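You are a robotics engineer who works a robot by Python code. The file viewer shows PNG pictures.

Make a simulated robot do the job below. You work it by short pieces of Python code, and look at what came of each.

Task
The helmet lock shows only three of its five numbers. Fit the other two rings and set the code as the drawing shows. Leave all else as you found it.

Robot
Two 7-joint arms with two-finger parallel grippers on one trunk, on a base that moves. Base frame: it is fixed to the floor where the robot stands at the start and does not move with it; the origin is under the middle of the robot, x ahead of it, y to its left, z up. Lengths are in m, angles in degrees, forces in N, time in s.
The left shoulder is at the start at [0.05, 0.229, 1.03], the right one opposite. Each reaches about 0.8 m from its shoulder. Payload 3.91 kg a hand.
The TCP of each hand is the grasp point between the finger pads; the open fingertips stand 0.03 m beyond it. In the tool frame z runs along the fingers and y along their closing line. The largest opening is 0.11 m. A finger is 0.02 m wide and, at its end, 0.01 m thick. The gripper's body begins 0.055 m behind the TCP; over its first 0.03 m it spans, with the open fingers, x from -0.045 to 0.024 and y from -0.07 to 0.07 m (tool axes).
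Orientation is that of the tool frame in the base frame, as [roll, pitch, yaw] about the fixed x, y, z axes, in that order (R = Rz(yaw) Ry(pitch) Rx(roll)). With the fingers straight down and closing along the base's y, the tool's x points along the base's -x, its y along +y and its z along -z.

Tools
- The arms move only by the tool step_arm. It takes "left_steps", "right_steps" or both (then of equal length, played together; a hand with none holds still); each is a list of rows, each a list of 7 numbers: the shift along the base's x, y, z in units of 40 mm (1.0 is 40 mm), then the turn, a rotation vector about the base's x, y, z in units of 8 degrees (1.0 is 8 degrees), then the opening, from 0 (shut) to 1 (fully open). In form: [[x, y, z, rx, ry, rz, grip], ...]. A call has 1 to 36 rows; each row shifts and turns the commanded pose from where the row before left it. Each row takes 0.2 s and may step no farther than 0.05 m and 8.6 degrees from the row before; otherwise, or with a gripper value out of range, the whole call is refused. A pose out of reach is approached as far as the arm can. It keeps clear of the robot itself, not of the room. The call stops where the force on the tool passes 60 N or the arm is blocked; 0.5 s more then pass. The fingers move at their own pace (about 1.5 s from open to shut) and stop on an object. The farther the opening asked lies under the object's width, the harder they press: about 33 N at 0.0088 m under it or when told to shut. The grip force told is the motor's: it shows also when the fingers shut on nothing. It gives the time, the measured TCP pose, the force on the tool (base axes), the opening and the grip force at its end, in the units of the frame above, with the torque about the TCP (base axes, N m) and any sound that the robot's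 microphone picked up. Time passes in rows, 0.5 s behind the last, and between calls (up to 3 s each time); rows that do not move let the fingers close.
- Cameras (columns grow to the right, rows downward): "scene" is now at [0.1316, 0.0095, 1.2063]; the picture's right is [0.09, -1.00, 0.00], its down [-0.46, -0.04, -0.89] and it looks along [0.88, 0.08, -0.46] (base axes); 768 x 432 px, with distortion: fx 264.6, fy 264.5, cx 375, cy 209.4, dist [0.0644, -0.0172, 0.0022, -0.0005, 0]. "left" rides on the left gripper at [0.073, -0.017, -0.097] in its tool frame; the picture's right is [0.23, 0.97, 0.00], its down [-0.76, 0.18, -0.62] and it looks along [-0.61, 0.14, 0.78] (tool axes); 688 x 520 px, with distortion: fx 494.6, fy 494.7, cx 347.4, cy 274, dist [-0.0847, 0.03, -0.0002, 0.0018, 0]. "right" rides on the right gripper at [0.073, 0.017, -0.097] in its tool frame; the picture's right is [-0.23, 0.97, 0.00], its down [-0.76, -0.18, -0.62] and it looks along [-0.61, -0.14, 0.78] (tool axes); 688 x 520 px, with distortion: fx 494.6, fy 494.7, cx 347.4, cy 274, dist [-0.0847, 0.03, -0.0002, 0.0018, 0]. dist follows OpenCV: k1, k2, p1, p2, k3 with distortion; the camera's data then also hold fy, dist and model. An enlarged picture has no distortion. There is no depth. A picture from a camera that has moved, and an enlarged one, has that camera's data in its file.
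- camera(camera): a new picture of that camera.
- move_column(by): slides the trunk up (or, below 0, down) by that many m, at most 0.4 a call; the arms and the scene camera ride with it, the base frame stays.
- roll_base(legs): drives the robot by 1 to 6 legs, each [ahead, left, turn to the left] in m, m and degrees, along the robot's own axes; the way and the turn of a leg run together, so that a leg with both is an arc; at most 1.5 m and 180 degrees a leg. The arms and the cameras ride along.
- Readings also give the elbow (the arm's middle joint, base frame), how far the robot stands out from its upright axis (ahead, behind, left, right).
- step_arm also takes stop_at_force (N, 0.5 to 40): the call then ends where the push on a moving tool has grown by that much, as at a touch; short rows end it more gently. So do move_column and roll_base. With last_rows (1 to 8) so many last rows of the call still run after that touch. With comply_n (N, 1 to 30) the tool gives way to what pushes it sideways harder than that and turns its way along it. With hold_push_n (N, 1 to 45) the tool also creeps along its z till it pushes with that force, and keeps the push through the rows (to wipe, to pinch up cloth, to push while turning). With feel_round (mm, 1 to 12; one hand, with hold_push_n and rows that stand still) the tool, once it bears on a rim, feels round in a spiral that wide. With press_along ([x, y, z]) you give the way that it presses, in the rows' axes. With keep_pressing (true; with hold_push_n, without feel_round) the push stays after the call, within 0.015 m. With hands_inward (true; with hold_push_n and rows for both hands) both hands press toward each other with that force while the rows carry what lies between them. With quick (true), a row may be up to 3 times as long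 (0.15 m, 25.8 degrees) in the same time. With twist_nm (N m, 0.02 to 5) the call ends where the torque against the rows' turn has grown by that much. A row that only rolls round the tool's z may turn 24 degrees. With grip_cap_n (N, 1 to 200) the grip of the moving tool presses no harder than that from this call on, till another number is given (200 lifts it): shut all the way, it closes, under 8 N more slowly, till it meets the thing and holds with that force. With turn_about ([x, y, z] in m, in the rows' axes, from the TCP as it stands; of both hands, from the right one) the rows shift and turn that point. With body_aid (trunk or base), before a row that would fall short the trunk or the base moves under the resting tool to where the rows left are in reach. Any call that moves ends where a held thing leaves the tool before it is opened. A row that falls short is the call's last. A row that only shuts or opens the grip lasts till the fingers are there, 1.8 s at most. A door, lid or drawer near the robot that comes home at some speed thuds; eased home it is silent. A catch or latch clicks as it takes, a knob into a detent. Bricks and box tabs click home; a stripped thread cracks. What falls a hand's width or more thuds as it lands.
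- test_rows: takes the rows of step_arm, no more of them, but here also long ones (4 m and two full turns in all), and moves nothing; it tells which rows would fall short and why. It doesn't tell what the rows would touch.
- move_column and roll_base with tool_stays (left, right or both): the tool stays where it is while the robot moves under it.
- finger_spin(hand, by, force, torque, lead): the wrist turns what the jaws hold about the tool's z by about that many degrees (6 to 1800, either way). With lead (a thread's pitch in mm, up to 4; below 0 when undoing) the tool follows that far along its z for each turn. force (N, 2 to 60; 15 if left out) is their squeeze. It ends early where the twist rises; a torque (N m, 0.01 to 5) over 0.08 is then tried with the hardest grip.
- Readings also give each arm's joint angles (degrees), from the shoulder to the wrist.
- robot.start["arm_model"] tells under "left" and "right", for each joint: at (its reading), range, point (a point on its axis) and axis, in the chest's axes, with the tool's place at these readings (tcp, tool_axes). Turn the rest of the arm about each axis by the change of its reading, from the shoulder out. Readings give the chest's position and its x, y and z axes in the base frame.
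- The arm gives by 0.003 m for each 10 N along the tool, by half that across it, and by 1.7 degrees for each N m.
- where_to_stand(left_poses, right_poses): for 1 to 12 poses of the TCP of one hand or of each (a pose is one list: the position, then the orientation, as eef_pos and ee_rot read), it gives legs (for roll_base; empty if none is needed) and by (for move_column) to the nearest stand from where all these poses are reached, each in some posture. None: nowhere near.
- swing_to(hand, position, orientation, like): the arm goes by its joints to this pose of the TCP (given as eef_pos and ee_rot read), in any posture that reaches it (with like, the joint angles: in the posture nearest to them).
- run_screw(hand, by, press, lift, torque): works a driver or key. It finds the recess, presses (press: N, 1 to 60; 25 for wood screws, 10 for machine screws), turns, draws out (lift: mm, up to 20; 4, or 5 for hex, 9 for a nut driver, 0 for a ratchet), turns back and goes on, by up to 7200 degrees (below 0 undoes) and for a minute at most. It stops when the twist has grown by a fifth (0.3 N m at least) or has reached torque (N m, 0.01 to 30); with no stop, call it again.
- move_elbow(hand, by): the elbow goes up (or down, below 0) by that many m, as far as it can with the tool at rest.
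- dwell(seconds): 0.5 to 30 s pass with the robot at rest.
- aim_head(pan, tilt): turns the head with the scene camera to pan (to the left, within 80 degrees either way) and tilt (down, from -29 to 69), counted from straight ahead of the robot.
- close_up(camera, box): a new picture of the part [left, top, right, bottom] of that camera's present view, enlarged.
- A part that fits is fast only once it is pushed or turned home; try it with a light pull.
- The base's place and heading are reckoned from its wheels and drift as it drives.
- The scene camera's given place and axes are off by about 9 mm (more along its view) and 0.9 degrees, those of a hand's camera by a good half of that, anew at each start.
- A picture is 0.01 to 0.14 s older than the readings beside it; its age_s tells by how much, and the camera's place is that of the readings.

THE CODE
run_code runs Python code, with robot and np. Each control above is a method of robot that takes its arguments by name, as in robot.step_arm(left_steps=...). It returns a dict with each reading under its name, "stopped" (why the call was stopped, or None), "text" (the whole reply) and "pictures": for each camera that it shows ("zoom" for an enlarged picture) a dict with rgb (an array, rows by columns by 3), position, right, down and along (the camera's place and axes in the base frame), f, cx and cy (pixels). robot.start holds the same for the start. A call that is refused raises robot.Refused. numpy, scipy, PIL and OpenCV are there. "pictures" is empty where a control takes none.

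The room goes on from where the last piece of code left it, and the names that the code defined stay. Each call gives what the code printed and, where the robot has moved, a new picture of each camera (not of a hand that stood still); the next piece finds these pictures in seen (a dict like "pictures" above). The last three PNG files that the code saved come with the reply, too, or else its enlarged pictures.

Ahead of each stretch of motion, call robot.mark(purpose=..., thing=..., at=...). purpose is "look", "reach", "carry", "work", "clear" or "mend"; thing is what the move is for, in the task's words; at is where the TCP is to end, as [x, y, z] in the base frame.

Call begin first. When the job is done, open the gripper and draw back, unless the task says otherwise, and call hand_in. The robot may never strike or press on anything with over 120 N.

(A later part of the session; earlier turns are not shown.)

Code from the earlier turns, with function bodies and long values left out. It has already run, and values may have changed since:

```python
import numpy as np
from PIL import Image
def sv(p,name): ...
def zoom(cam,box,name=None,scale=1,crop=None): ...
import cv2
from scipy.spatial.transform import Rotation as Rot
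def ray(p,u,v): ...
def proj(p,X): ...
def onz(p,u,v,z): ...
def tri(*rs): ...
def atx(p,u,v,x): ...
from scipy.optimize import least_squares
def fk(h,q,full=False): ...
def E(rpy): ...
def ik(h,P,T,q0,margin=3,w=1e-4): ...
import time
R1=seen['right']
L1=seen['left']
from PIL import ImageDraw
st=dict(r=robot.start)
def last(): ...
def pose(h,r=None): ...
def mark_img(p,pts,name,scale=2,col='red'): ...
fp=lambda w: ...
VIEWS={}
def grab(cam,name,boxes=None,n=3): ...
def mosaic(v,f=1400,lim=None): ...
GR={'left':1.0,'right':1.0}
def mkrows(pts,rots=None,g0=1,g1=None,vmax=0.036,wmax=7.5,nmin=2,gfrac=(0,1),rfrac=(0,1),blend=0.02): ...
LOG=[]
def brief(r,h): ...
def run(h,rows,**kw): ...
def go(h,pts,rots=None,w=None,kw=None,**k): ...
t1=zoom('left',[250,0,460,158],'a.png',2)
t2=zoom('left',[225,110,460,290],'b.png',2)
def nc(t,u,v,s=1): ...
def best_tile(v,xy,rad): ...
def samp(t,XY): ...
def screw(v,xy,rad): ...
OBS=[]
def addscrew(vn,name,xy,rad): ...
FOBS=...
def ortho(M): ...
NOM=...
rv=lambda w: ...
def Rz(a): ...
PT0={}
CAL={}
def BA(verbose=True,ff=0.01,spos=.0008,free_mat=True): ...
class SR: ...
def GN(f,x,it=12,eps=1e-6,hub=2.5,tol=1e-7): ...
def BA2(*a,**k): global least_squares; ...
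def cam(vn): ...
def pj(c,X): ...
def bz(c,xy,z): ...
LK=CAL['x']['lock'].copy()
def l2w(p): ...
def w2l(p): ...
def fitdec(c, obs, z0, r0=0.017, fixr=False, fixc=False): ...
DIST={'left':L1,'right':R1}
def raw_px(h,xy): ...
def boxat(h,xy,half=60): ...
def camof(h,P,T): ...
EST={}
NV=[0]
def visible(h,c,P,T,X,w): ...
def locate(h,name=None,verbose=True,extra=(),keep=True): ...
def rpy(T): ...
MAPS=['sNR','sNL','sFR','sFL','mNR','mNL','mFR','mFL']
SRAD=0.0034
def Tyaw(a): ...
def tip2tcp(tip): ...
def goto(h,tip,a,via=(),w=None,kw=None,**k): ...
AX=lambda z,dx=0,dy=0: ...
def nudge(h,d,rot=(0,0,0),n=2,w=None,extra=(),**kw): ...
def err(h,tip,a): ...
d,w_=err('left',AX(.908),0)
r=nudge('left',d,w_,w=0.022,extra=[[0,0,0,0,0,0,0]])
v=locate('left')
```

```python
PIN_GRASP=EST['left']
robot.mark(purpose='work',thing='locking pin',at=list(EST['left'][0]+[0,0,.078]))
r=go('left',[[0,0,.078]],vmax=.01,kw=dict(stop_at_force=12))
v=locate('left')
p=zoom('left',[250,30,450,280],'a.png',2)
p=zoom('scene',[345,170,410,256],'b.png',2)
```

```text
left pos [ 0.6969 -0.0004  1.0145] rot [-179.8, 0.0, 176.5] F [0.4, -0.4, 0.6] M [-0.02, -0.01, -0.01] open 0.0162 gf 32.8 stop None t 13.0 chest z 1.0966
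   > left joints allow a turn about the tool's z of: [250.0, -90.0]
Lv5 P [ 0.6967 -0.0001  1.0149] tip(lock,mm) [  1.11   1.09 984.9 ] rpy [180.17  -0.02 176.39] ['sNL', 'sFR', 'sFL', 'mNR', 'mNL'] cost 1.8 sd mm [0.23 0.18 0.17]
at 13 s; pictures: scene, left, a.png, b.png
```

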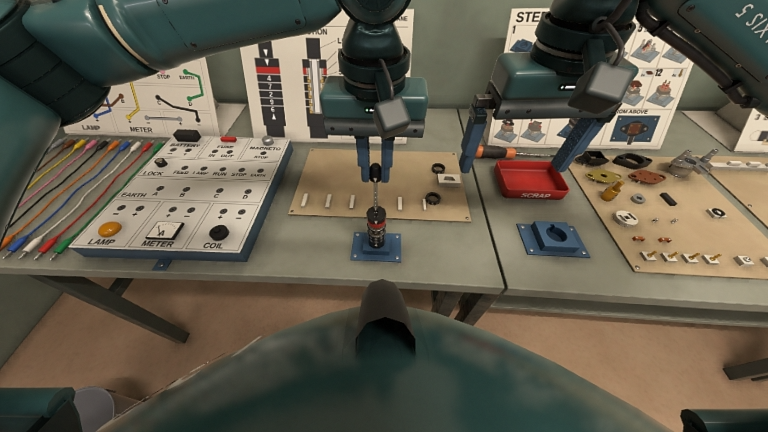

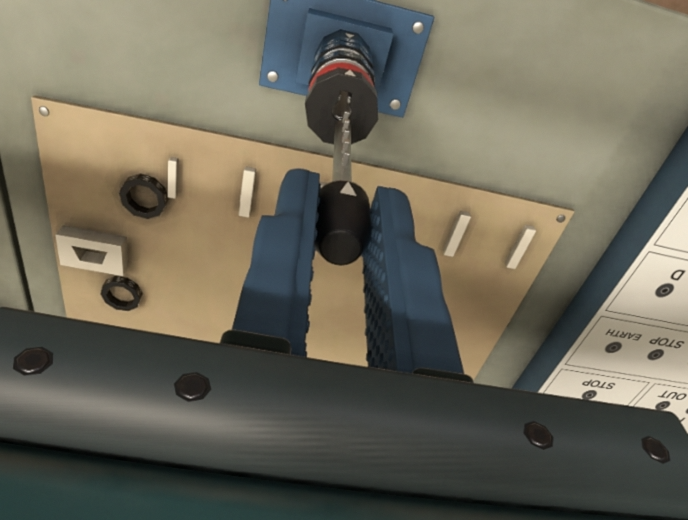

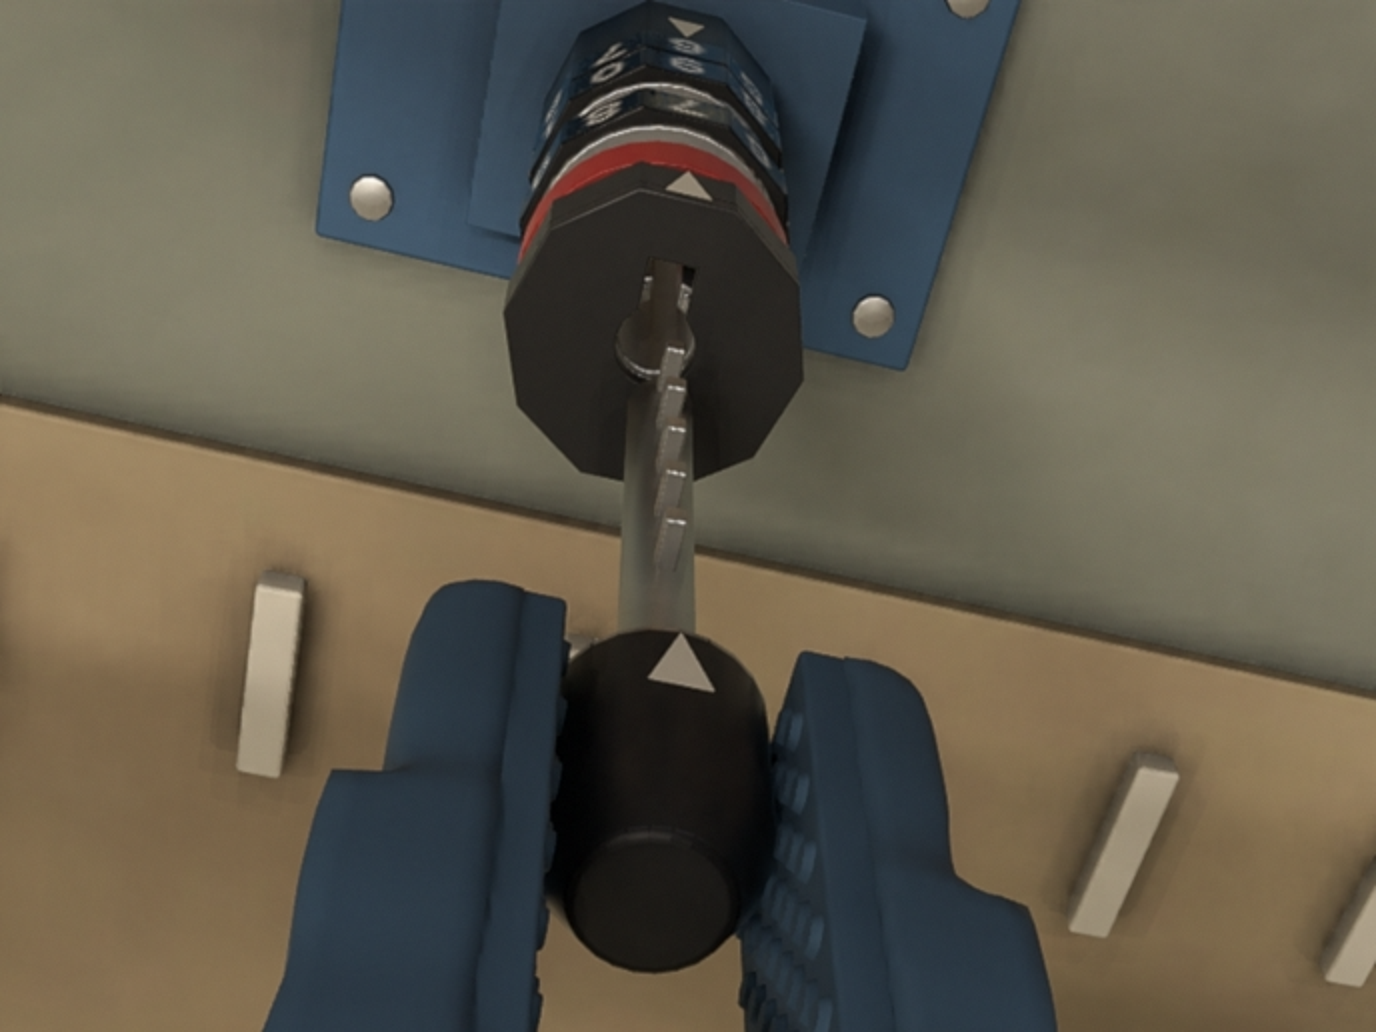

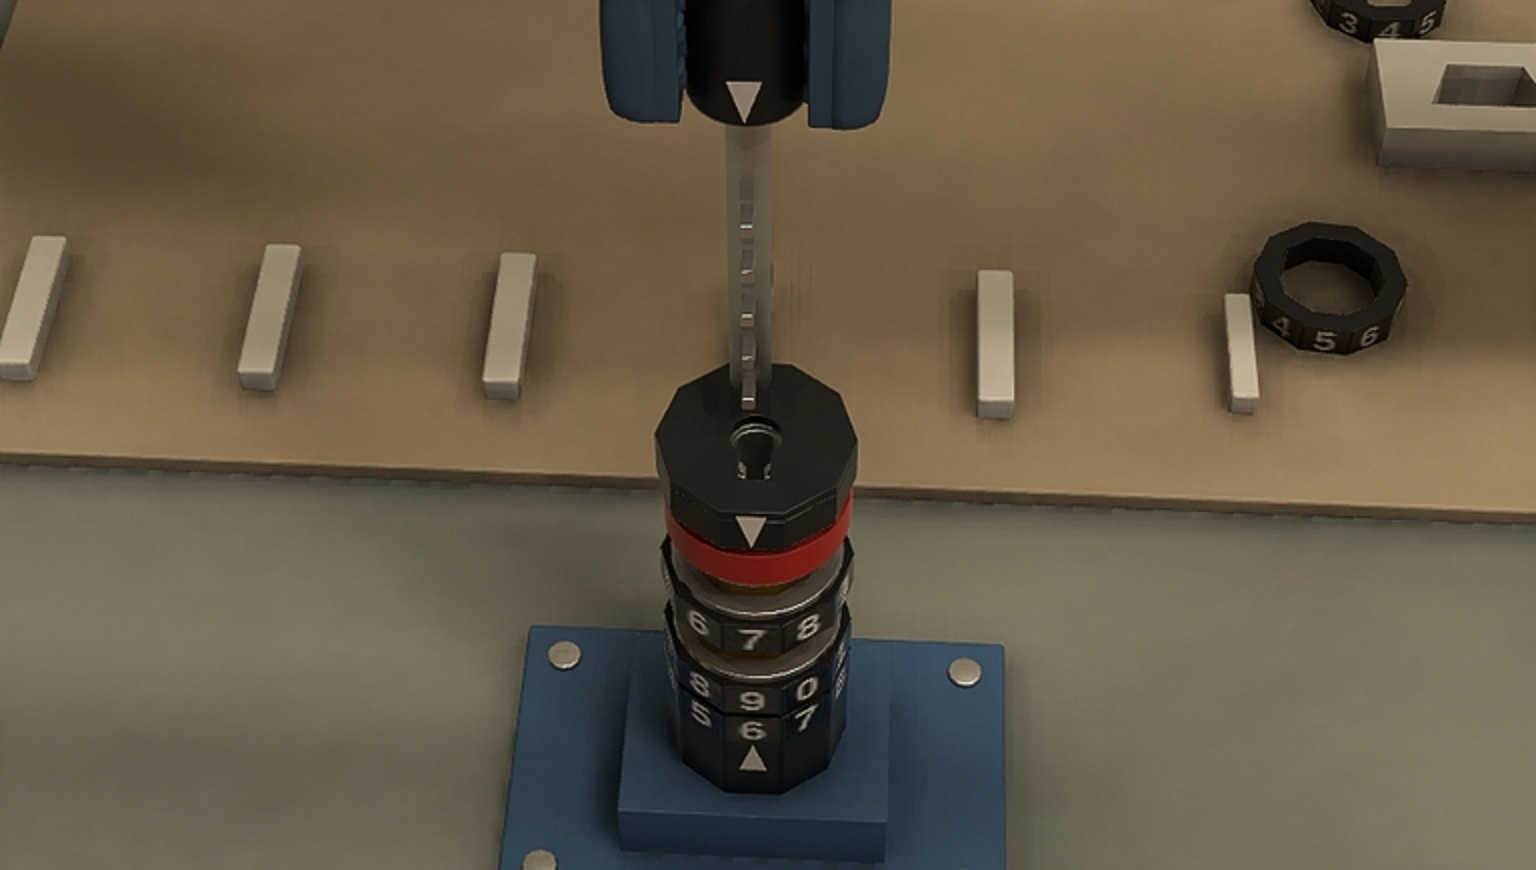

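```python
PIN_OUT=EST['left']
def gam(p,name,g=0.55,scale=2,crop=None):
    a=(np.asarray(p['rgb']).astype(float)/255)**g*255;im=Image.fromarray(a.astype('uint8'))
    if crop: im=im.crop(crop)
    im.resize((int(im.width*scale),int(im.height*scale)),Image.BICUBIC).save(name)
pk=zoom('left',[300,70,390,138]);gam(pk,'a.png')
pk2=zoom('left',[270,90,430,270]);VIEWS['Lv5']['tiles']+=[pk,pk2]
ps=zoom('scene',[360,200,394,228]);gam(ps,'b.png')
vS3=grab('scene','S3',boxes=[[345,160,410,210],[345,195,410,256]])
# parking pose of the left hand: its camera looks at the stack from the side
def aim_pose(h,C,tgt,xy):
    t,Rm=CAL['he'][h];d=np.array(tgt)-C;d/=np.linalg.norm(d);dt=Rm@np.r_[xy,1];dt/=np.linalg.norm(dt)
    Tf=lambda q:Rz(q[0])@rv(np.array([0,-np.radians(q[1]),0]))@E([180,0,180])
    s=least_squares(lambda q:Tf(q)@dt-d,[-70,20]);T=Tf(s.x);return C-T@t,T,s.x
ch=np.array(st['r']['chest position'])
for xy in((-.42,-.05),(.42,.05)):
  for C in([.68,.30,1.02],[.66,.29,1.01]):
    P,T,q=aim_pose('left',np.array(C),AX(.885),xy)
    qq,e,a=ik('left',P-ch,T,np.array(st['r']['left_joint angles']))
    print(xy,C,P,q,'pin tip',P+T@[0,0,.1],'body',[np.round(P+T@[-.045,s*.07,-.07],3) for s in(-1,1)],np.round(qq),round(e,4),'elbow',fk('left',qq,True)[2][3]+ch)
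```

```text
(-0.42, -0.05) [0.68, 0.3, 1.02] [0.7339 0.1954 0.9596] [-71.2228  25.8135] pin tip [0.748  0.1542 0.8695] body [array([0.671, 0.163, 1.042]), array([0.803, 0.208, 1.042])] [ 82.  64. -74. 117.  99. -75. -19.] 0.0 elbow [0.5119 0.4969 1.0813]
(-0.42, -0.05) [0.66, 0.29, 1.01] [0.7213 0.1883 0.9518] [-67.3454  26.8891] pin tip [0.7387 0.1466 0.8626] body [array([0.66 , 0.154, 1.035]), array([0.789, 0.207, 1.035])] [ 83.  66. -77. 122.  97. -71. -12.] 0.0 elbow [0.5033 0.5016 1.083 ]
(0.42, 0.05) [0.68, 0.3, 1.02] [0.6338 0.1923 0.9586] [-121.7888   25.329 ] pin tip [0.6112 0.156  0.8682] body [array([0.569, 0.22 , 1.041]), array([0.688, 0.146, 1.041])] [ 74.  65. -65. 124. 113. -91. -61.] 0.0 elbow [0.5049 0.4992 1.064 ]
(0.42, 0.05) [0.66, 0.29, 1.01] [0.6214 0.178  0.9511] [-117.472    26.5864] pin tip [0.6008 0.1383 0.8617] body [array([0.555, 0.202, 1.034]), array([0.679, 0.138, 1.034])] [ 74.  66. -67. 128. 112. -86. -55.] 0.0 elbow [0.5005 0.5015 1.0645]
at 13 s; pictures: a.png, b.png
```

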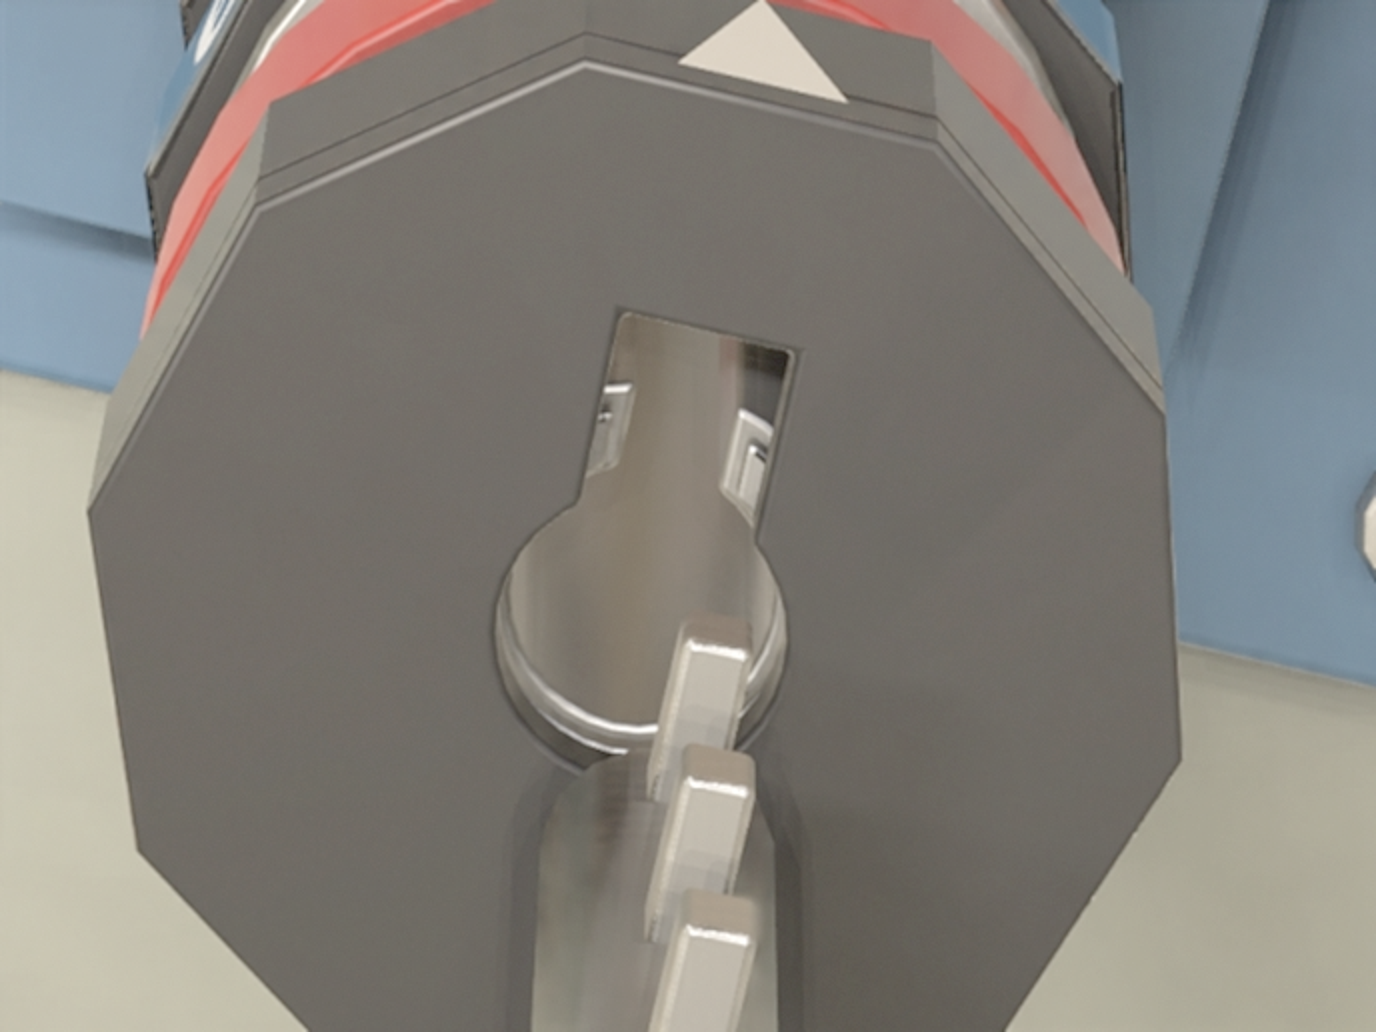

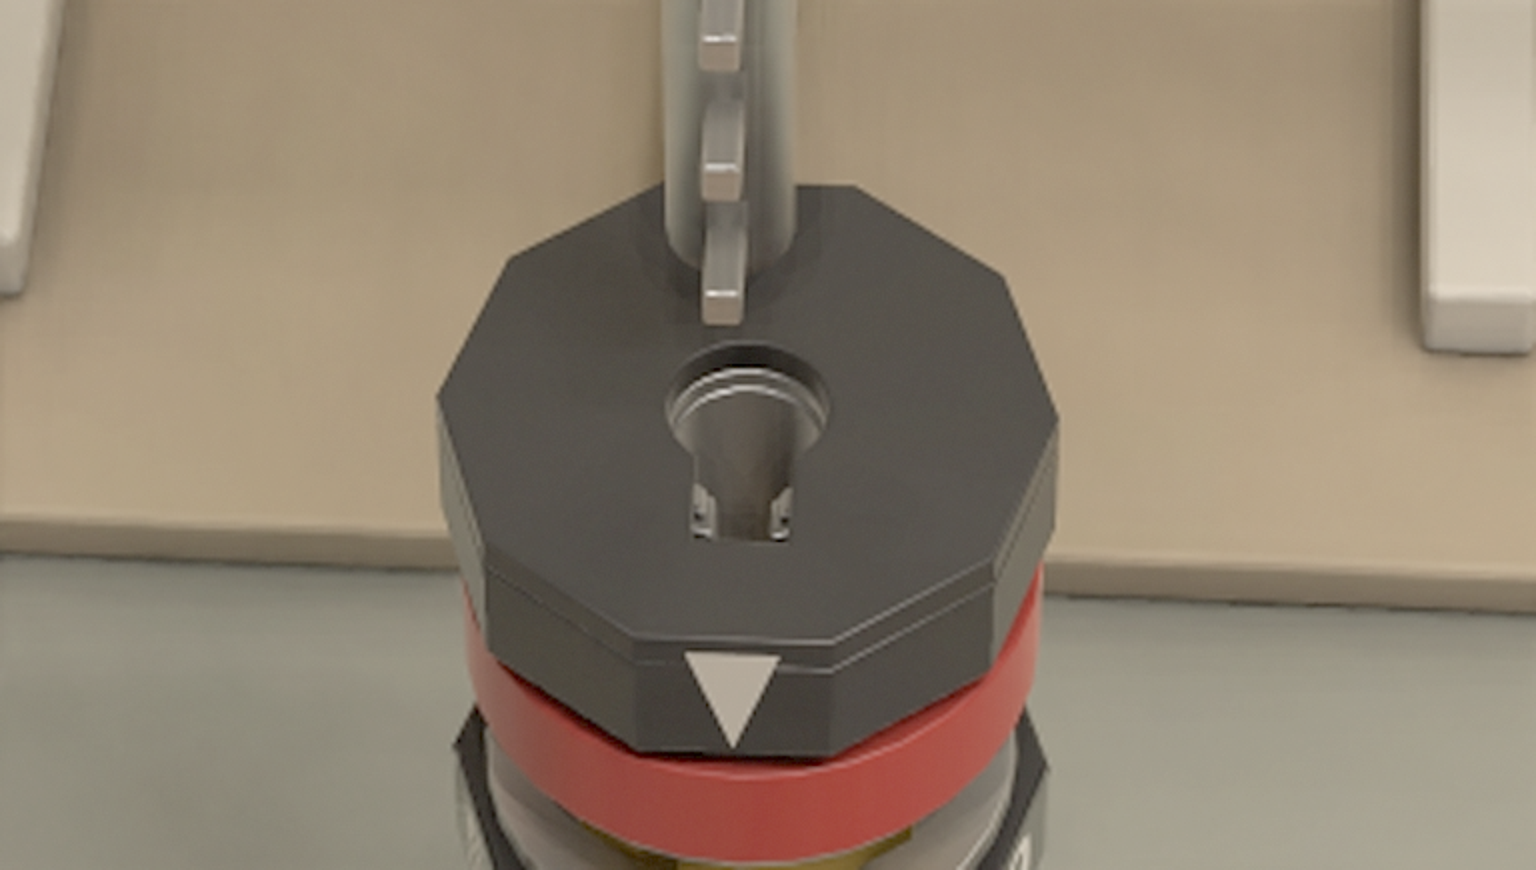

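```python
PARK=aim_pose('left',np.array([.68,.30,1.02]),AX(.885),(-.42,-.05))
Pl,Tl=EST['left'][:2]
v=locate('right',verbose=2);Pr,Tr=EST['right'][:2]
def both(lrows,rrows,**kw):
    r=robot.step_arm(left_steps=lrows,right_steps=rrows,**kw);st['r']=r;GR['left']=lrows[-1][6];GR['right']=rrows[-1][6]
    for h,rows in(('left',lrows),('right',rrows)): LOG.append((h,np.array(rows)[:,:6].sum(0)*np.r_[[.04]*3,[8]*3],kw,{k:v for k,v in r.items() if k!='pictures'}))
    brief(r,'left');brief(r,'right');return r
tipR=AX(.917)
N=16
lrows=mkrows([np.array([.705,.09,1.025])-Pl,PARK[0]-Pl],np.degrees(Rot.from_matrix(PARK[1]@Tl.T).as_rotvec()),0,0,nmin=N,rfrac=(.1,1),blend=.05,wmax=8.4)
rrows=mkrows([tip2tcp(AX(.975))+[0,-.02,0]-Pr,tip2tcp(tipR)-Pr],np.degrees(Rot.from_matrix(Tyaw(-18)@Tr.T).as_rotvec()),1,.046/.11,nmin=N,blend=.05)
print(len(lrows),len(rrows));print(robot.test_rows(left_steps=lrows,right_steps=rrows)['text'])
```

```text
Rv6 P [ 0.6874 -0.1795  1.0379] tip(lock,mm) [   2.31 -178.53 1007.86] rpy [180.01   0.01 179.88] ['sFR', 'mNR', 'mFR'] cost 1.8 sd mm [0.23 0.3  0.28]
16 16
every row is in reach
at 13 s; pictures: scene, 128_zoom.png, 129_zoom.png, 130_zoom.png
```

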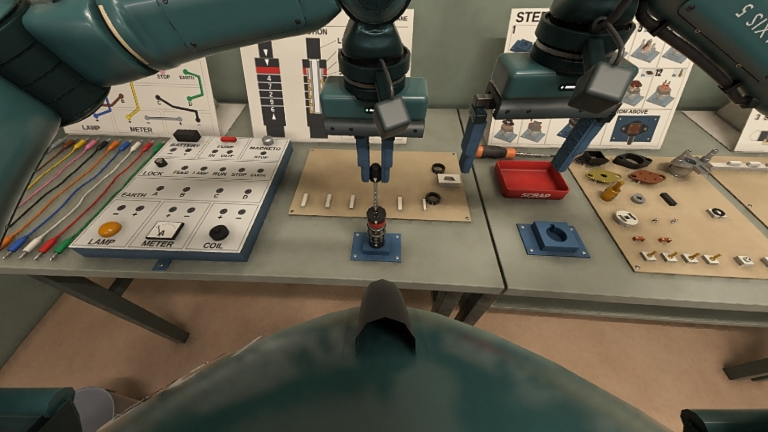

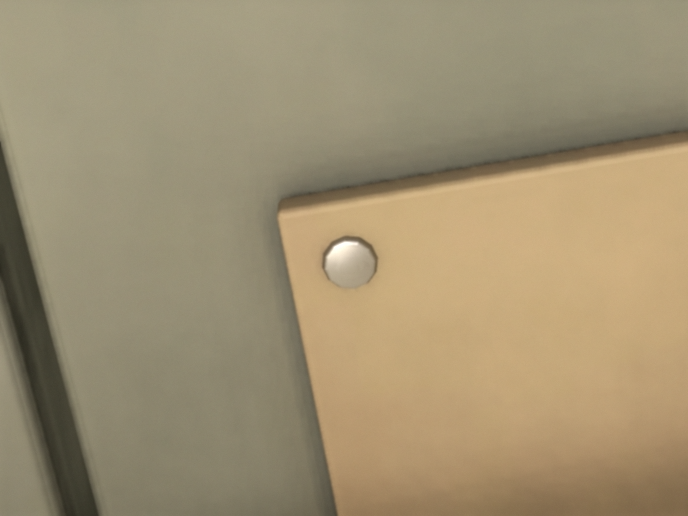

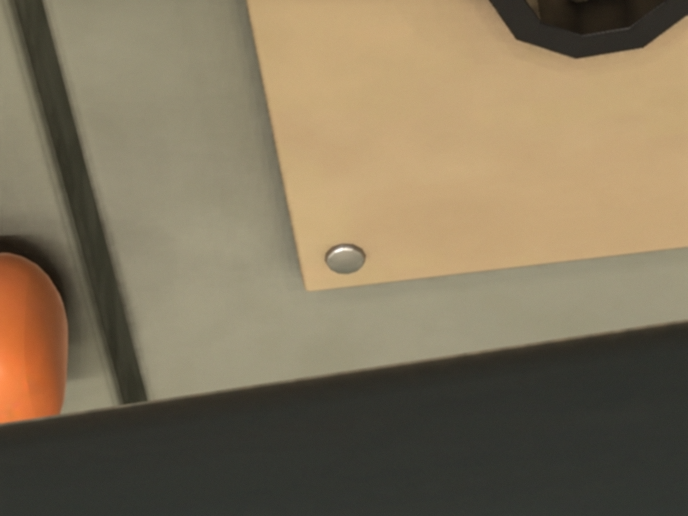

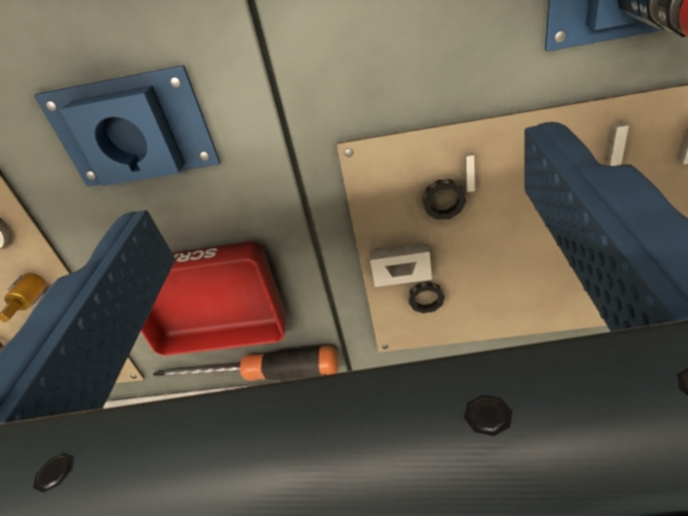

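```python
lr=lrows+[[0,0,0,0,0,0,0]]*3; rr=[[0,0,0,0,0,0,1]]*3+rrows
robot.mark(purpose='reach',thing='end cap',at=list(tip2tcp(tipR)))
r=both(lr,rr)
vR=locate('right',verbose=2);vL=locate('left',verbose=2)
p=zoom('right',[230,40,470,290],'a.png',2)
c=cam(EST['left'][2]);p=zoom('left',boxat('left',pj(c,AX(.885))[0],110),'b.png',2)
```

```text
left pos [0.7325 0.196  0.9586] rot [179.8, 25.7, 109.0] F [0.9, -0.6, -0.6] M [-0.01, 0.03, -0.02] open 0.0162 gf 32.4 stop None t 17.2 chest z 1.0966
   > left joints allow a turn about the tool's z of: [150.0, -190.0]
   > right joints allow a turn about the tool's z of: [280.0, -100.0]
right pos [ 0.6966 -0.0015  0.9474] rot [180.0, -0.2, 158.7] F [-0.5, -0.2, 0.4] M [0.02, -0.01, -0.01] open 0.0461 gf 0.0 stop None t 17.2 chest z 1.0966
   > left joints allow a turn about the tool's z of: [150.0, -190.0]
   > right joints allow a turn about the tool's z of: [280.0, -100.0]
rej sFR (0.26214335066925837, np.float64(0.9263787484234273))
rej mNR (0.22386572999756243, np.float64(1.0830869474105216))
Rv7 P [ 0.6959 -0.0015  0.9477] tip(lock,mm) [  0.25  -0.27 917.66] rpy [179.99  -0.3  158.72] ['sNR', 'sFL'] cost 1.4 sd mm [0.19 0.19 0.16]
rej sFR (0.20772980828245075, np.float64(0.9240668001587141))
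Lv8 P [0.7328 0.1958 0.9593] tip(lock,mm) [ 30.71 186.79 932.31] rpy [179.79  25.82 108.89] ['sNR', 'sNL', 'sFL', 'mNR', 'mNL', 'mFR', 'mFL'] cost 4.5 sd mm [0.13 0.12 0.14]
at 17 s; pictures: scene, right, left, a.png, b.png
```

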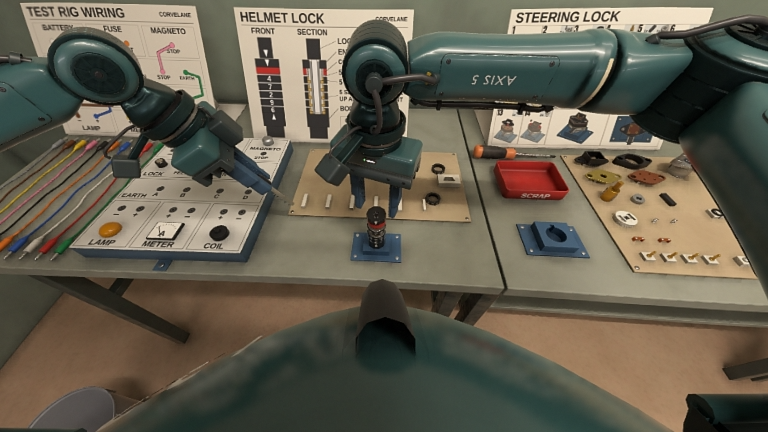

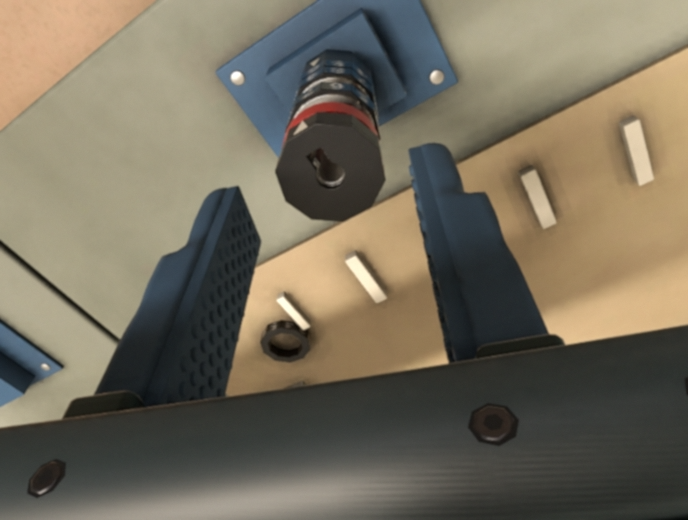

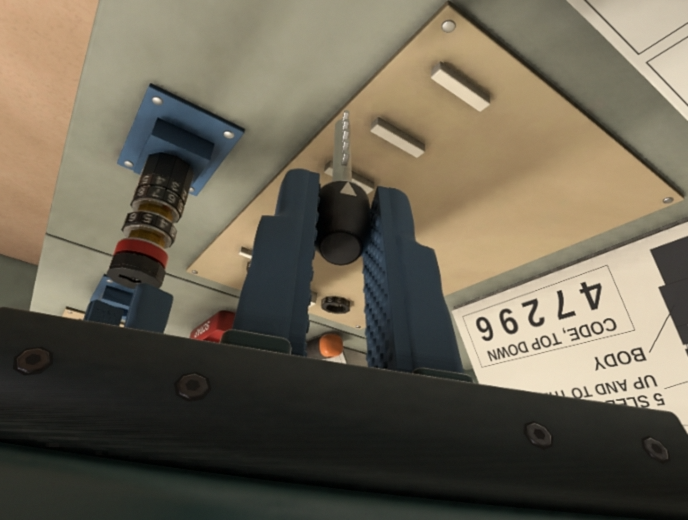

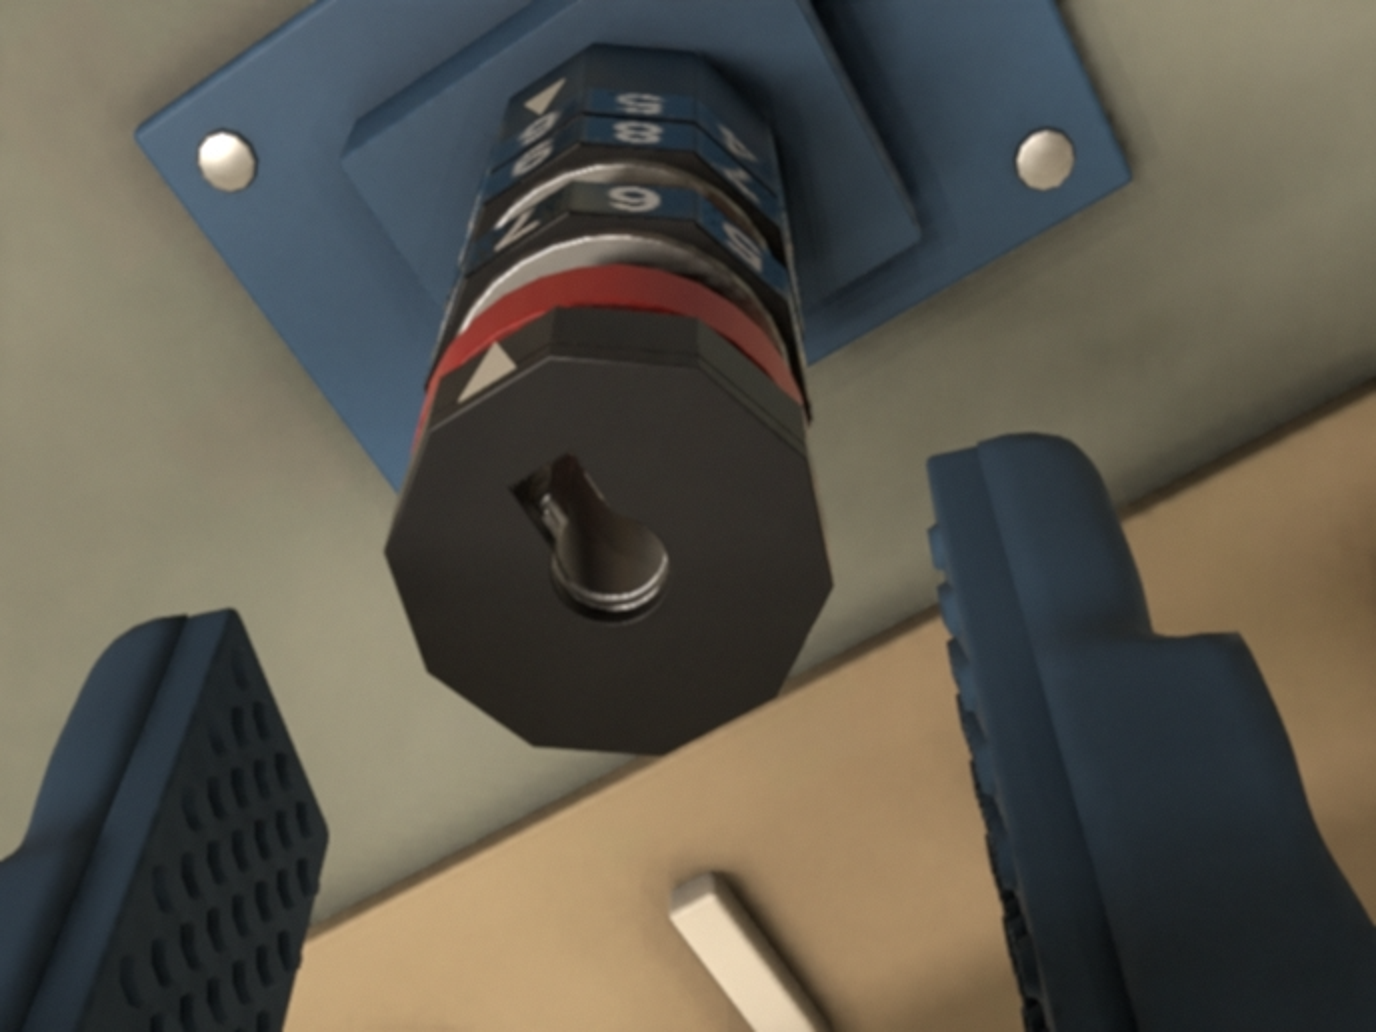

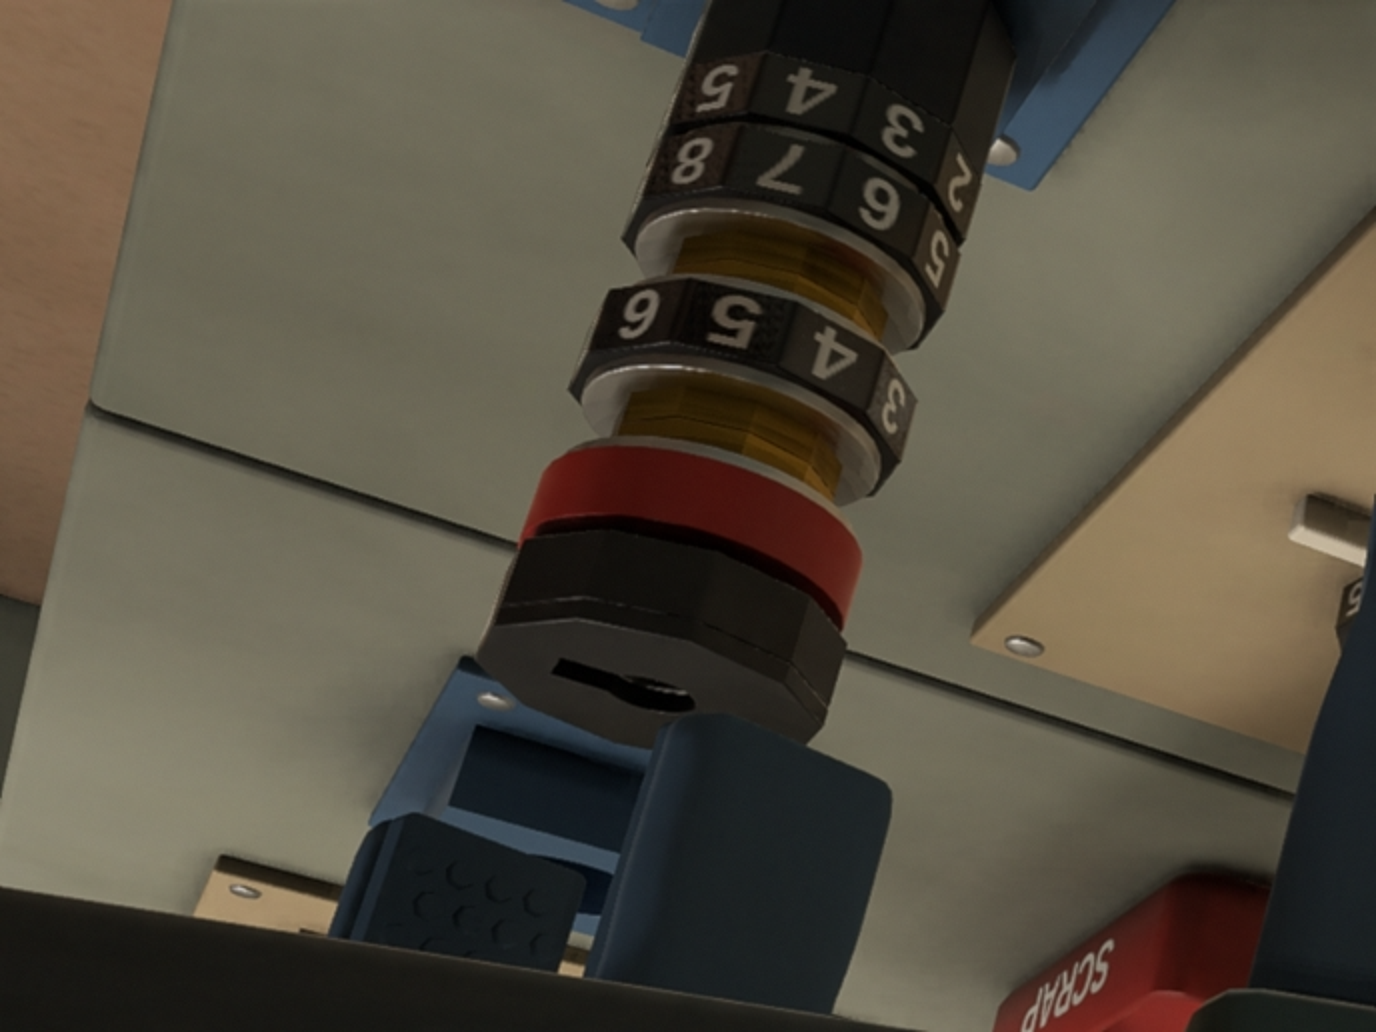

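```python
pA=zoom('right',[230,40,470,290]);pBl=zoom('left',boxat('left',pj(cam('Lv8'),AX(.885))[0],110))
VIEWS['Rv7']['tiles'].append(pA);VIEWS['Lv8']['tiles'].append(pBl)
for vn in('Rv7','Lv8','Lv2','Lv4','Lv5'):
    for n,xy in VIEWS[vn]['obs']: OBS.append((vn,n,xy,2.5e-4 if n[0]=='s' else 4e-4))
def addpts(vn,t,s,d,sg=6e-4):
    for n,(u,v) in d.items(): OBS.append((vn,n,nc(t,u,v,s),sg))
addpts('Rv7',pA,2,{'c18':(428,424),'c-18':(553,356),'c-54':(697,365),'c-126':(832,586),'c162':(664,755),'c126':(532,745),'c90':(427,671),'c54':(385,551),'capA':(498,340),'bodA':(528,113)})
addpts('Lv5',pk,2,{'c18':(585,62),'c-18':(939,142),'c54':(255,207),'c90':(88,511),'c126':(137,851),'c-54':(1166,411),'c-90':(1182,759),'capA':(765,-1)},3e-4)
addpts('L2',t1,2,{'c18':(657,726),'c-18':(822,767),'c54':(499,790)});addpts('L2',t2,2,{'c90':(514,190),'c126':(531,328),'c-54':(976,152),'c-90':(979,293)})
addpts('Lv8',pBl,2,{'c-18':(478,655),'c-54':(499,624),'c-90':(587,617),'c-126':(698,639),'c-162':(790,678),'c162':(824,722)},1e-3)
addpts('Rv7',pA,2,{'c-162':(779,692),'c-90':(806,452)},1e-3)
for a in(18,54,90,126,162):
    for s in(1,-1): PT0['c%d'%(a*s)]=l2w([-.0168*np.cos(np.radians(a*s)),-.0168*np.sin(np.radians(a*s)),.905])[0]
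FOBS+=[('right',.046,+1,+1,nc(pA,927,459,2)),('right',.046,+1,-1,nc(pA,237,607,2)),('right',.046,-1,-1,nc(pA,330,833,2))]
t0=time.time();BA2(2,ff=1e-5,free_mat=False);print(time.time()-t0)
LK=CAL['x']['lock'].copy()
cc=np.array([w2l(CAL['X'][k])[0] for k in CAL['X'] if k[0]=='c' and k!='capA']);print(cc*1000,cc.mean(0)*1000,np.linalg.norm(cc[:,:2],axis=1)*1000)
for vn in('Rv7','Lv8','Lv4'):
    P,T=CAL['C'][vn][2:];print(vn,w2l(P+T@[0,0,.03])*1000,rpy(T))
```

```text
cost 1253.3352469619135 469 165
lock [ 0.6961 -0.0012 -3.3051  0.024   0.0399  0.8047] +- [0.0003 0.0002 0.0557 0.     0.0001 0.0006]
mat [ 0.8804 -0.0118 -3.2968  0.1068  0.1866  0.8053] +- [0.0005 0.0003 0.0526 0.0002 0.0003 0.0006]
fing [0.0096 0.0007 0.0303] +- [0.     0.0001 0.0005]
left [ 0.001   0.0001 -0.0095 -0.0033  0.0044 -0.0021  0.    ] +- [0.0002 0.0003 0.0005 0.0011 0.0011 0.0007 0.    ]
right [0.004  0.0011 0.0075 0.0025 0.0056 0.002  0.    ] +- [0.0002 0.0004 0.0005 0.0014 0.0015 0.0008 0.    ]
scene [-0.0015 -0.0017 -0.0141 -0.0005 -0.0054  0.0039 -0.    ] +- [0.0007 0.0008 0.0009 0.0017 0.0017 0.0016 0.    ]
vL1 [-0.0011 -0.0012 -0.0001  0.0002 -0.0006  0.0005] +- [0.0005 0.0004 0.0005 0.0012 0.0012 0.0013]
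vL2 [ 0.0004  0.0001  0.0001  0.0004 -0.0008  0.0016] +- [0.0002 0.0002 0.0002 0.0008 0.0008 0.0007]
vLv2 [-0.0006 -0.001   0.0007  0.0006  0.0011  0.0008] +- [0.0003 0.0003 0.0003 0.001  0.0012 0.0007]
vLv4 [ 0.0018 -0.0001 -0.0005  0.0009 -0.0012 -0.0014] +- [0.0003 0.0003 0.0003 0.001  0.0012 0.0007]
vLv5 [-0.0008  0.0004  0.0001  0.0007 -0.0026 -0.0014] +- [0.0002 0.0002 0.0003 0.0008 0.0009 0.0007]
vLv8 [ 0.001  -0.0001  0.0014  0.0017  0.002  -0.0007] +- [0.0003 0.0005 0.0003 0.001  0.0008 0.0008]
vR1 [-0.0001 -0.0011  0.0005 -0.0004 -0.0003 -0.0002] +- [0.0003 0.0004 0.0004 0.0012 0.0011 0.0009]
vRv7 [-0.0004 -0.0005  0.0005  0.0013  0.0003  0.0008] +- [0.0002 0.0002 0.0003 0.0011 0.0012 0.001 ]
vS1 [ 0.      0.      0.0001  0.0001  0.     -0.    ] +- [0.0005 0.0005 0.0006 0.0015 0.0015 0.0014]
vS2 [-0.      0.      0.      0.0001 -0.      0.    ] +- [0.0005 0.0006 0.0006 0.0015 0.0015 0.0014]
pbodA [ 0.6781 -0.0005  0.842 ] +- [0.0003 0.0003 0.0009]
pc-126 [0.7045 0.0116 0.9083] +- [0.0005 0.0003 0.001 ]
pc-162 [0.7103 0.0033 0.9069] +- [0.0004 0.0003 0.0007]
pc-18 [0.6794 0.0048 0.9073] +- [0.0003 0.0002 0.0006]
pc-54 [0.6855 0.0126 0.9076] +- [0.0003 0.0002 0.0006]
pc-90 [0.6958 0.0153 0.9067] +- [0.0003 0.0002 0.0007]
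pc126 [ 0.7039 -0.0151  0.9069] +- [0.0003 0.0002 0.0007]
pc162 [ 0.7138 -0.0096  0.9003] +- [0.0003 0.0003 0.0007]
pc18 [ 0.6789 -0.0054  0.9068] +- [0.0003 0.0002 0.0007]
pc54 [ 0.6845 -0.0141  0.9068] +- [0.0003 0.0002 0.0007]
pc90 [ 0.694  -0.0177  0.9069] +- [0.0003 0.0002 0.0007]
pcapA [ 0.679  -0.0003  0.8979] +- [0.0003 0.0002 0.0007]
phFL [ 0.8877 -0.1473  0.8178] +- [0.0011 0.0006 0.0012]
phFR [ 0.8843 -0.1966  0.8187] +- [0.0011 0.0007 0.0012]
phNL [ 0.8586 -0.1454  0.8171] +- [0.001  0.0005 0.0012]
phNR [ 0.8553 -0.1951  0.8179] +- [0.0009 0.0007 0.0011]
pkNL [0.6773 0.0244 0.8203] +- [0.0006 0.0004 0.0017]
pkNR [ 0.6746 -0.0247  0.8194] +- [0.0006 0.0003 0.0018]
ppFL [ 0.8797 -0.1628  0.8167] +- [0.0011 0.0006 0.0012]
ppFR [ 0.8772 -0.1803  0.8186] +- [0.0011 0.0006 0.0012]
ppNL [ 0.8648 -0.157   0.8186] +- [0.001  0.0006 0.0012]
ppNR [ 0.8638 -0.1845  0.818 ] +- [0.001  0.0006 0.0012]
ppin [ 0.6955 -0.0011  0.929 ] +- [0.001  0.0003 0.0017]
big poseLv4 [ 2.2 -0.1 -0.6  0.5 -0.6 -0.7 -0.2  2.1 -1.5 -0.3  0.6  0.2]
big ('Rv7', 'c18', 84) [1.2 2. ]
big ('Lv5', 'c-18', 95) [-0.4  2.1]
big ('Lv8', 'c-18', 109) [-1.2 -6.8]
big ('Lv8', 'c-54', 110) [18.   1.7]
big ('Lv8', 'c-90', 111) [28.6  9.3]
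big ('Lv8', 'c-126', 112) [18.6 20.2]
big ('Lv8', 'c-162', 113) [ 2.9 17.7]
11.743969440460205
[[  7.6825  13.3375 908.2705]
 [ 13.9352   5.3954 906.9487]
 [-17.0031   5.0251 907.3207]
 [-11.373   13.209  907.5747]
 [ -1.3004  16.5108 906.7223]
 [  8.555  -13.4135 906.9379]
 [ 18.1288  -7.2801 900.2662]
 [-16.931   -5.1705 906.8264]
 [-10.8203 -13.4696 906.7854]
 [ -1.1757 -16.5995 906.9167]] [ -1.0302  -0.2456 906.4569] [15.3918 14.9432 17.7301 17.4305 16.5619 15.9094 19.5359 17.7029 17.2774 16.6411]
Rv7 [[  0.0527  -0.7159 917.8538]] [179.9361  -0.243  158.7479]
Lv8 [[ 30.9186 187.0239 932.9831]] [179.8827  25.5702 108.993 ]
Lv4 [[ -0.9113   0.6441 907.4306]] [180.1419  -0.0324 176.4203]
at 17 s; pictures: 151_zoom.png, 152_zoom.png
```

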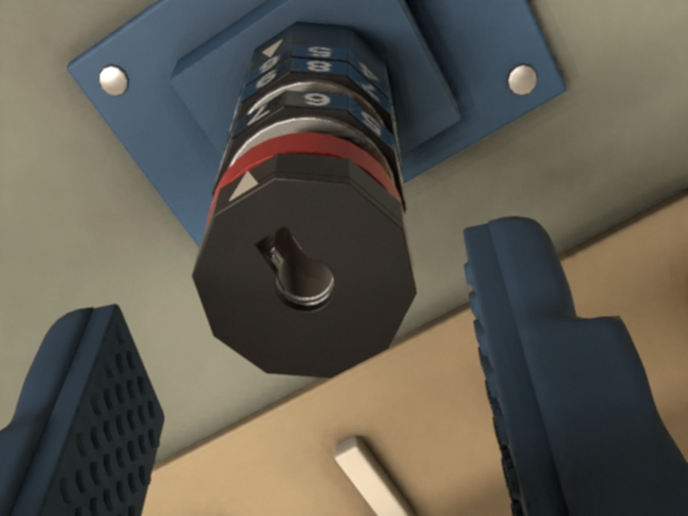

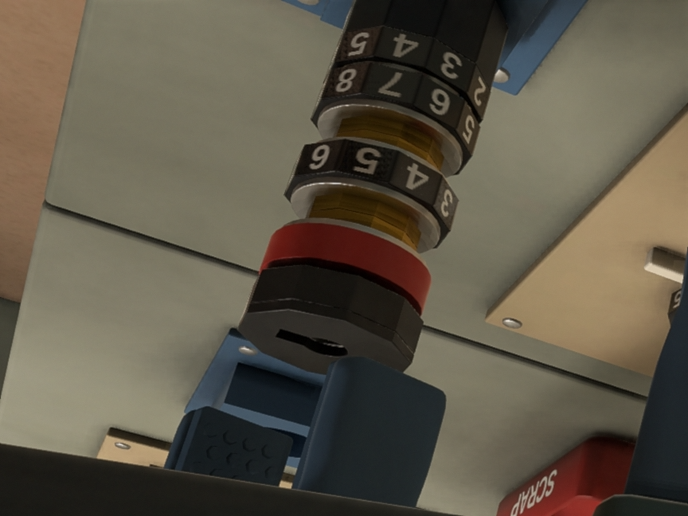

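```python
OBS[:]=[o for o in OBS if not(o[0]=='Lv8' and o[1][0]=='c')]
addpts('Lv8',pBl,2,{'c18':(478,655),'c-18':(499,624),'c-54':(587,617),'c-90':(698,639),'c-126':(790,678),'c-162':(824,722)},1e-3)
BA2(1,ff=1e-5,free_mat=False)
LK=CAL['x']['lock'].copy()
cc=np.array([w2l(CAL['X'][k])[0] for k in CAL['X'] if k[0]=='c' and k!='capA']);print(cc*1000,cc.mean(0)*1000,np.linalg.norm(cc[:,:2],axis=1)*1000)
for vn in('Rv7','Lv8','Lv4'):
    P,T=CAL['C'][vn][2:];print(vn,w2l(P+T@[0,0,.03])*1000,rpy(T))
def rect_view(t,c,center,half=(.03,.03),ppm=16,up=(0,0,1),g=.75):
    """re-render a tile upright about a world point"""
    d=center-c[0];D=np.linalg.norm(d);d/=D;rt=np.cross(d,up);rt/=np.linalg.norm(rt);dn=np.cross(d,rt)
    W,H=int(half[0]*2000*ppm),int(half[1]*2000*ppm);f=ppm*1000*D
    Rv=np.array([rt,dn,d]).T;K=np.array([[f,0,W/2],[0,f,H/2],[0,0,1]]);Kt=np.array([[t['f'],0,t['cx']],[0,t['f'],t['cy']],[0,0,1]])
    Hm=Kt@c[1].T@Rv@np.linalg.inv(K)
    im=cv2.warpPerspective(np.asarray(t['rgb']).astype(np.uint8),Hm,(W,H),flags=cv2.INTER_CUBIC|cv2.WARP_INVERSE_MAP)
    im=((im/255.)**g*255).astype(np.uint8)
    return dict(rgb=im,f=f,cx=W/2,cy=H/2,position=c[0],right=rt,down=dn,along=d)
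def look(h,center,half=.03,name='a.png',ppm=None,g=.75,over=None,c=None):
    c=c or cam(EST[h][2]);xy=pj(c,center)[0];D=np.linalg.norm(center-c[0])
    t=zoom(h,boxat(h,xy,min(330,max(50,half/D*494*1.55*(1+xy@xy)))))
    if EST[h][2] in VIEWS: VIEWS[EST[h][2]]['tiles'].append(t)
    p=rect_view(t,c,np.array(center,float),(half,half),ppm or 0.5/half,g=g)
    im=Image.fromarray(p['rgb'])
    if over is not None:
        d=ImageDraw.Draw(im)
        for X in over:
            for u,v in proj(p,X): d.ellipse([u-1,v-1,u+1,v+1],fill='lime')
    if name: im.save(name)
    return p
def circ(cx,cy,z,r,n=40,a0=0,a1=360):
    a=np.radians(np.linspace(a0,a1,n));return l2w(np.stack([cx-r*np.cos(a),cy-r*np.sin(a),z+0*a],1))
p=look('left',AX(.878),.035,'a.png')
def side_z(p,u,v,r):
    o,d=ray(p,u,v);o=w2l(o)[0];d=d@Rz(LK[2]);A=d[:2]@d[:2];B=o[:2]@d[:2];C=o[:2]@o[:2]-r*r
    return o+d*(-B-np.sqrt(max(B*B-A*C,0)))/A
pSide=p
```

```text
cost 63.49427509856701 469 165
lock [ 0.6956 -0.0014 -3.3404  0.024   0.04    0.8042] +- [0.0003 0.0002 0.0556 0.     0.0001 0.0006]
mat [ 0.8798 -0.0121 -3.3286  0.1068  0.1867  0.8052] +- [0.0005 0.0003 0.0525 0.0002 0.0003 0.0006]
fing [0.0096 0.0007 0.0301] +- [0.     0.0001 0.0005]
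left [ 0.0009  0.0007 -0.0097 -0.      0.0053 -0.0009 -0.    ] +- [0.0002 0.0003 0.0005 0.001  0.0011 0.0007 0.    ]
right [ 0.0051  0.0014  0.0075  0.0041 -0.0009 -0.     -0.    ] +- [0.0002 0.0004 0.0005 0.0013 0.0014 0.0008 0.    ]
scene [-0.0015 -0.0014 -0.0148 -0.0009 -0.0051  0.0044 -0.    ] +- [0.0007 0.0008 0.0009 0.0017 0.0017 0.0016 0.    ]
big ('Rv7', 'c18', 84) [1.1 2.1]
big ('Lv8', 'c-54', 113) [-2.5 -0.9]
[[ 10.1901  13.3929 904.591 ]
 [ 15.8532   5.6195 904.9782]
 [-15.6514   5.2445 904.9035]
 [ -9.7992  13.5724 904.9198]
 [  0.1563  16.857  904.7363]
 [ 10.0468 -13.4589 905.0242]
 [ 16.1071  -4.9729 905.1121]
 [-15.691   -5.1081 904.8094]
 [ -9.5357 -13.5212 904.8647]
 [  0.2007 -16.6877 905.0407]] [  0.1877   0.0938 904.898 ] [16.8288 16.8198 16.5067 16.7402 16.8578 16.7952 16.8573 16.5015 16.5455 16.6889]
Rv7 [[  0.6734   0.0612 917.8775]] [180.0453  -0.316  158.7218]
Lv8 [[ 30.6376 186.9274 932.3855]] [179.8122  25.8126 108.9315]
Lv4 [[ -0.6889   0.57   907.3905]] [180.15    -0.0351 176.4123]
at 17 s; pictures: a.png
```

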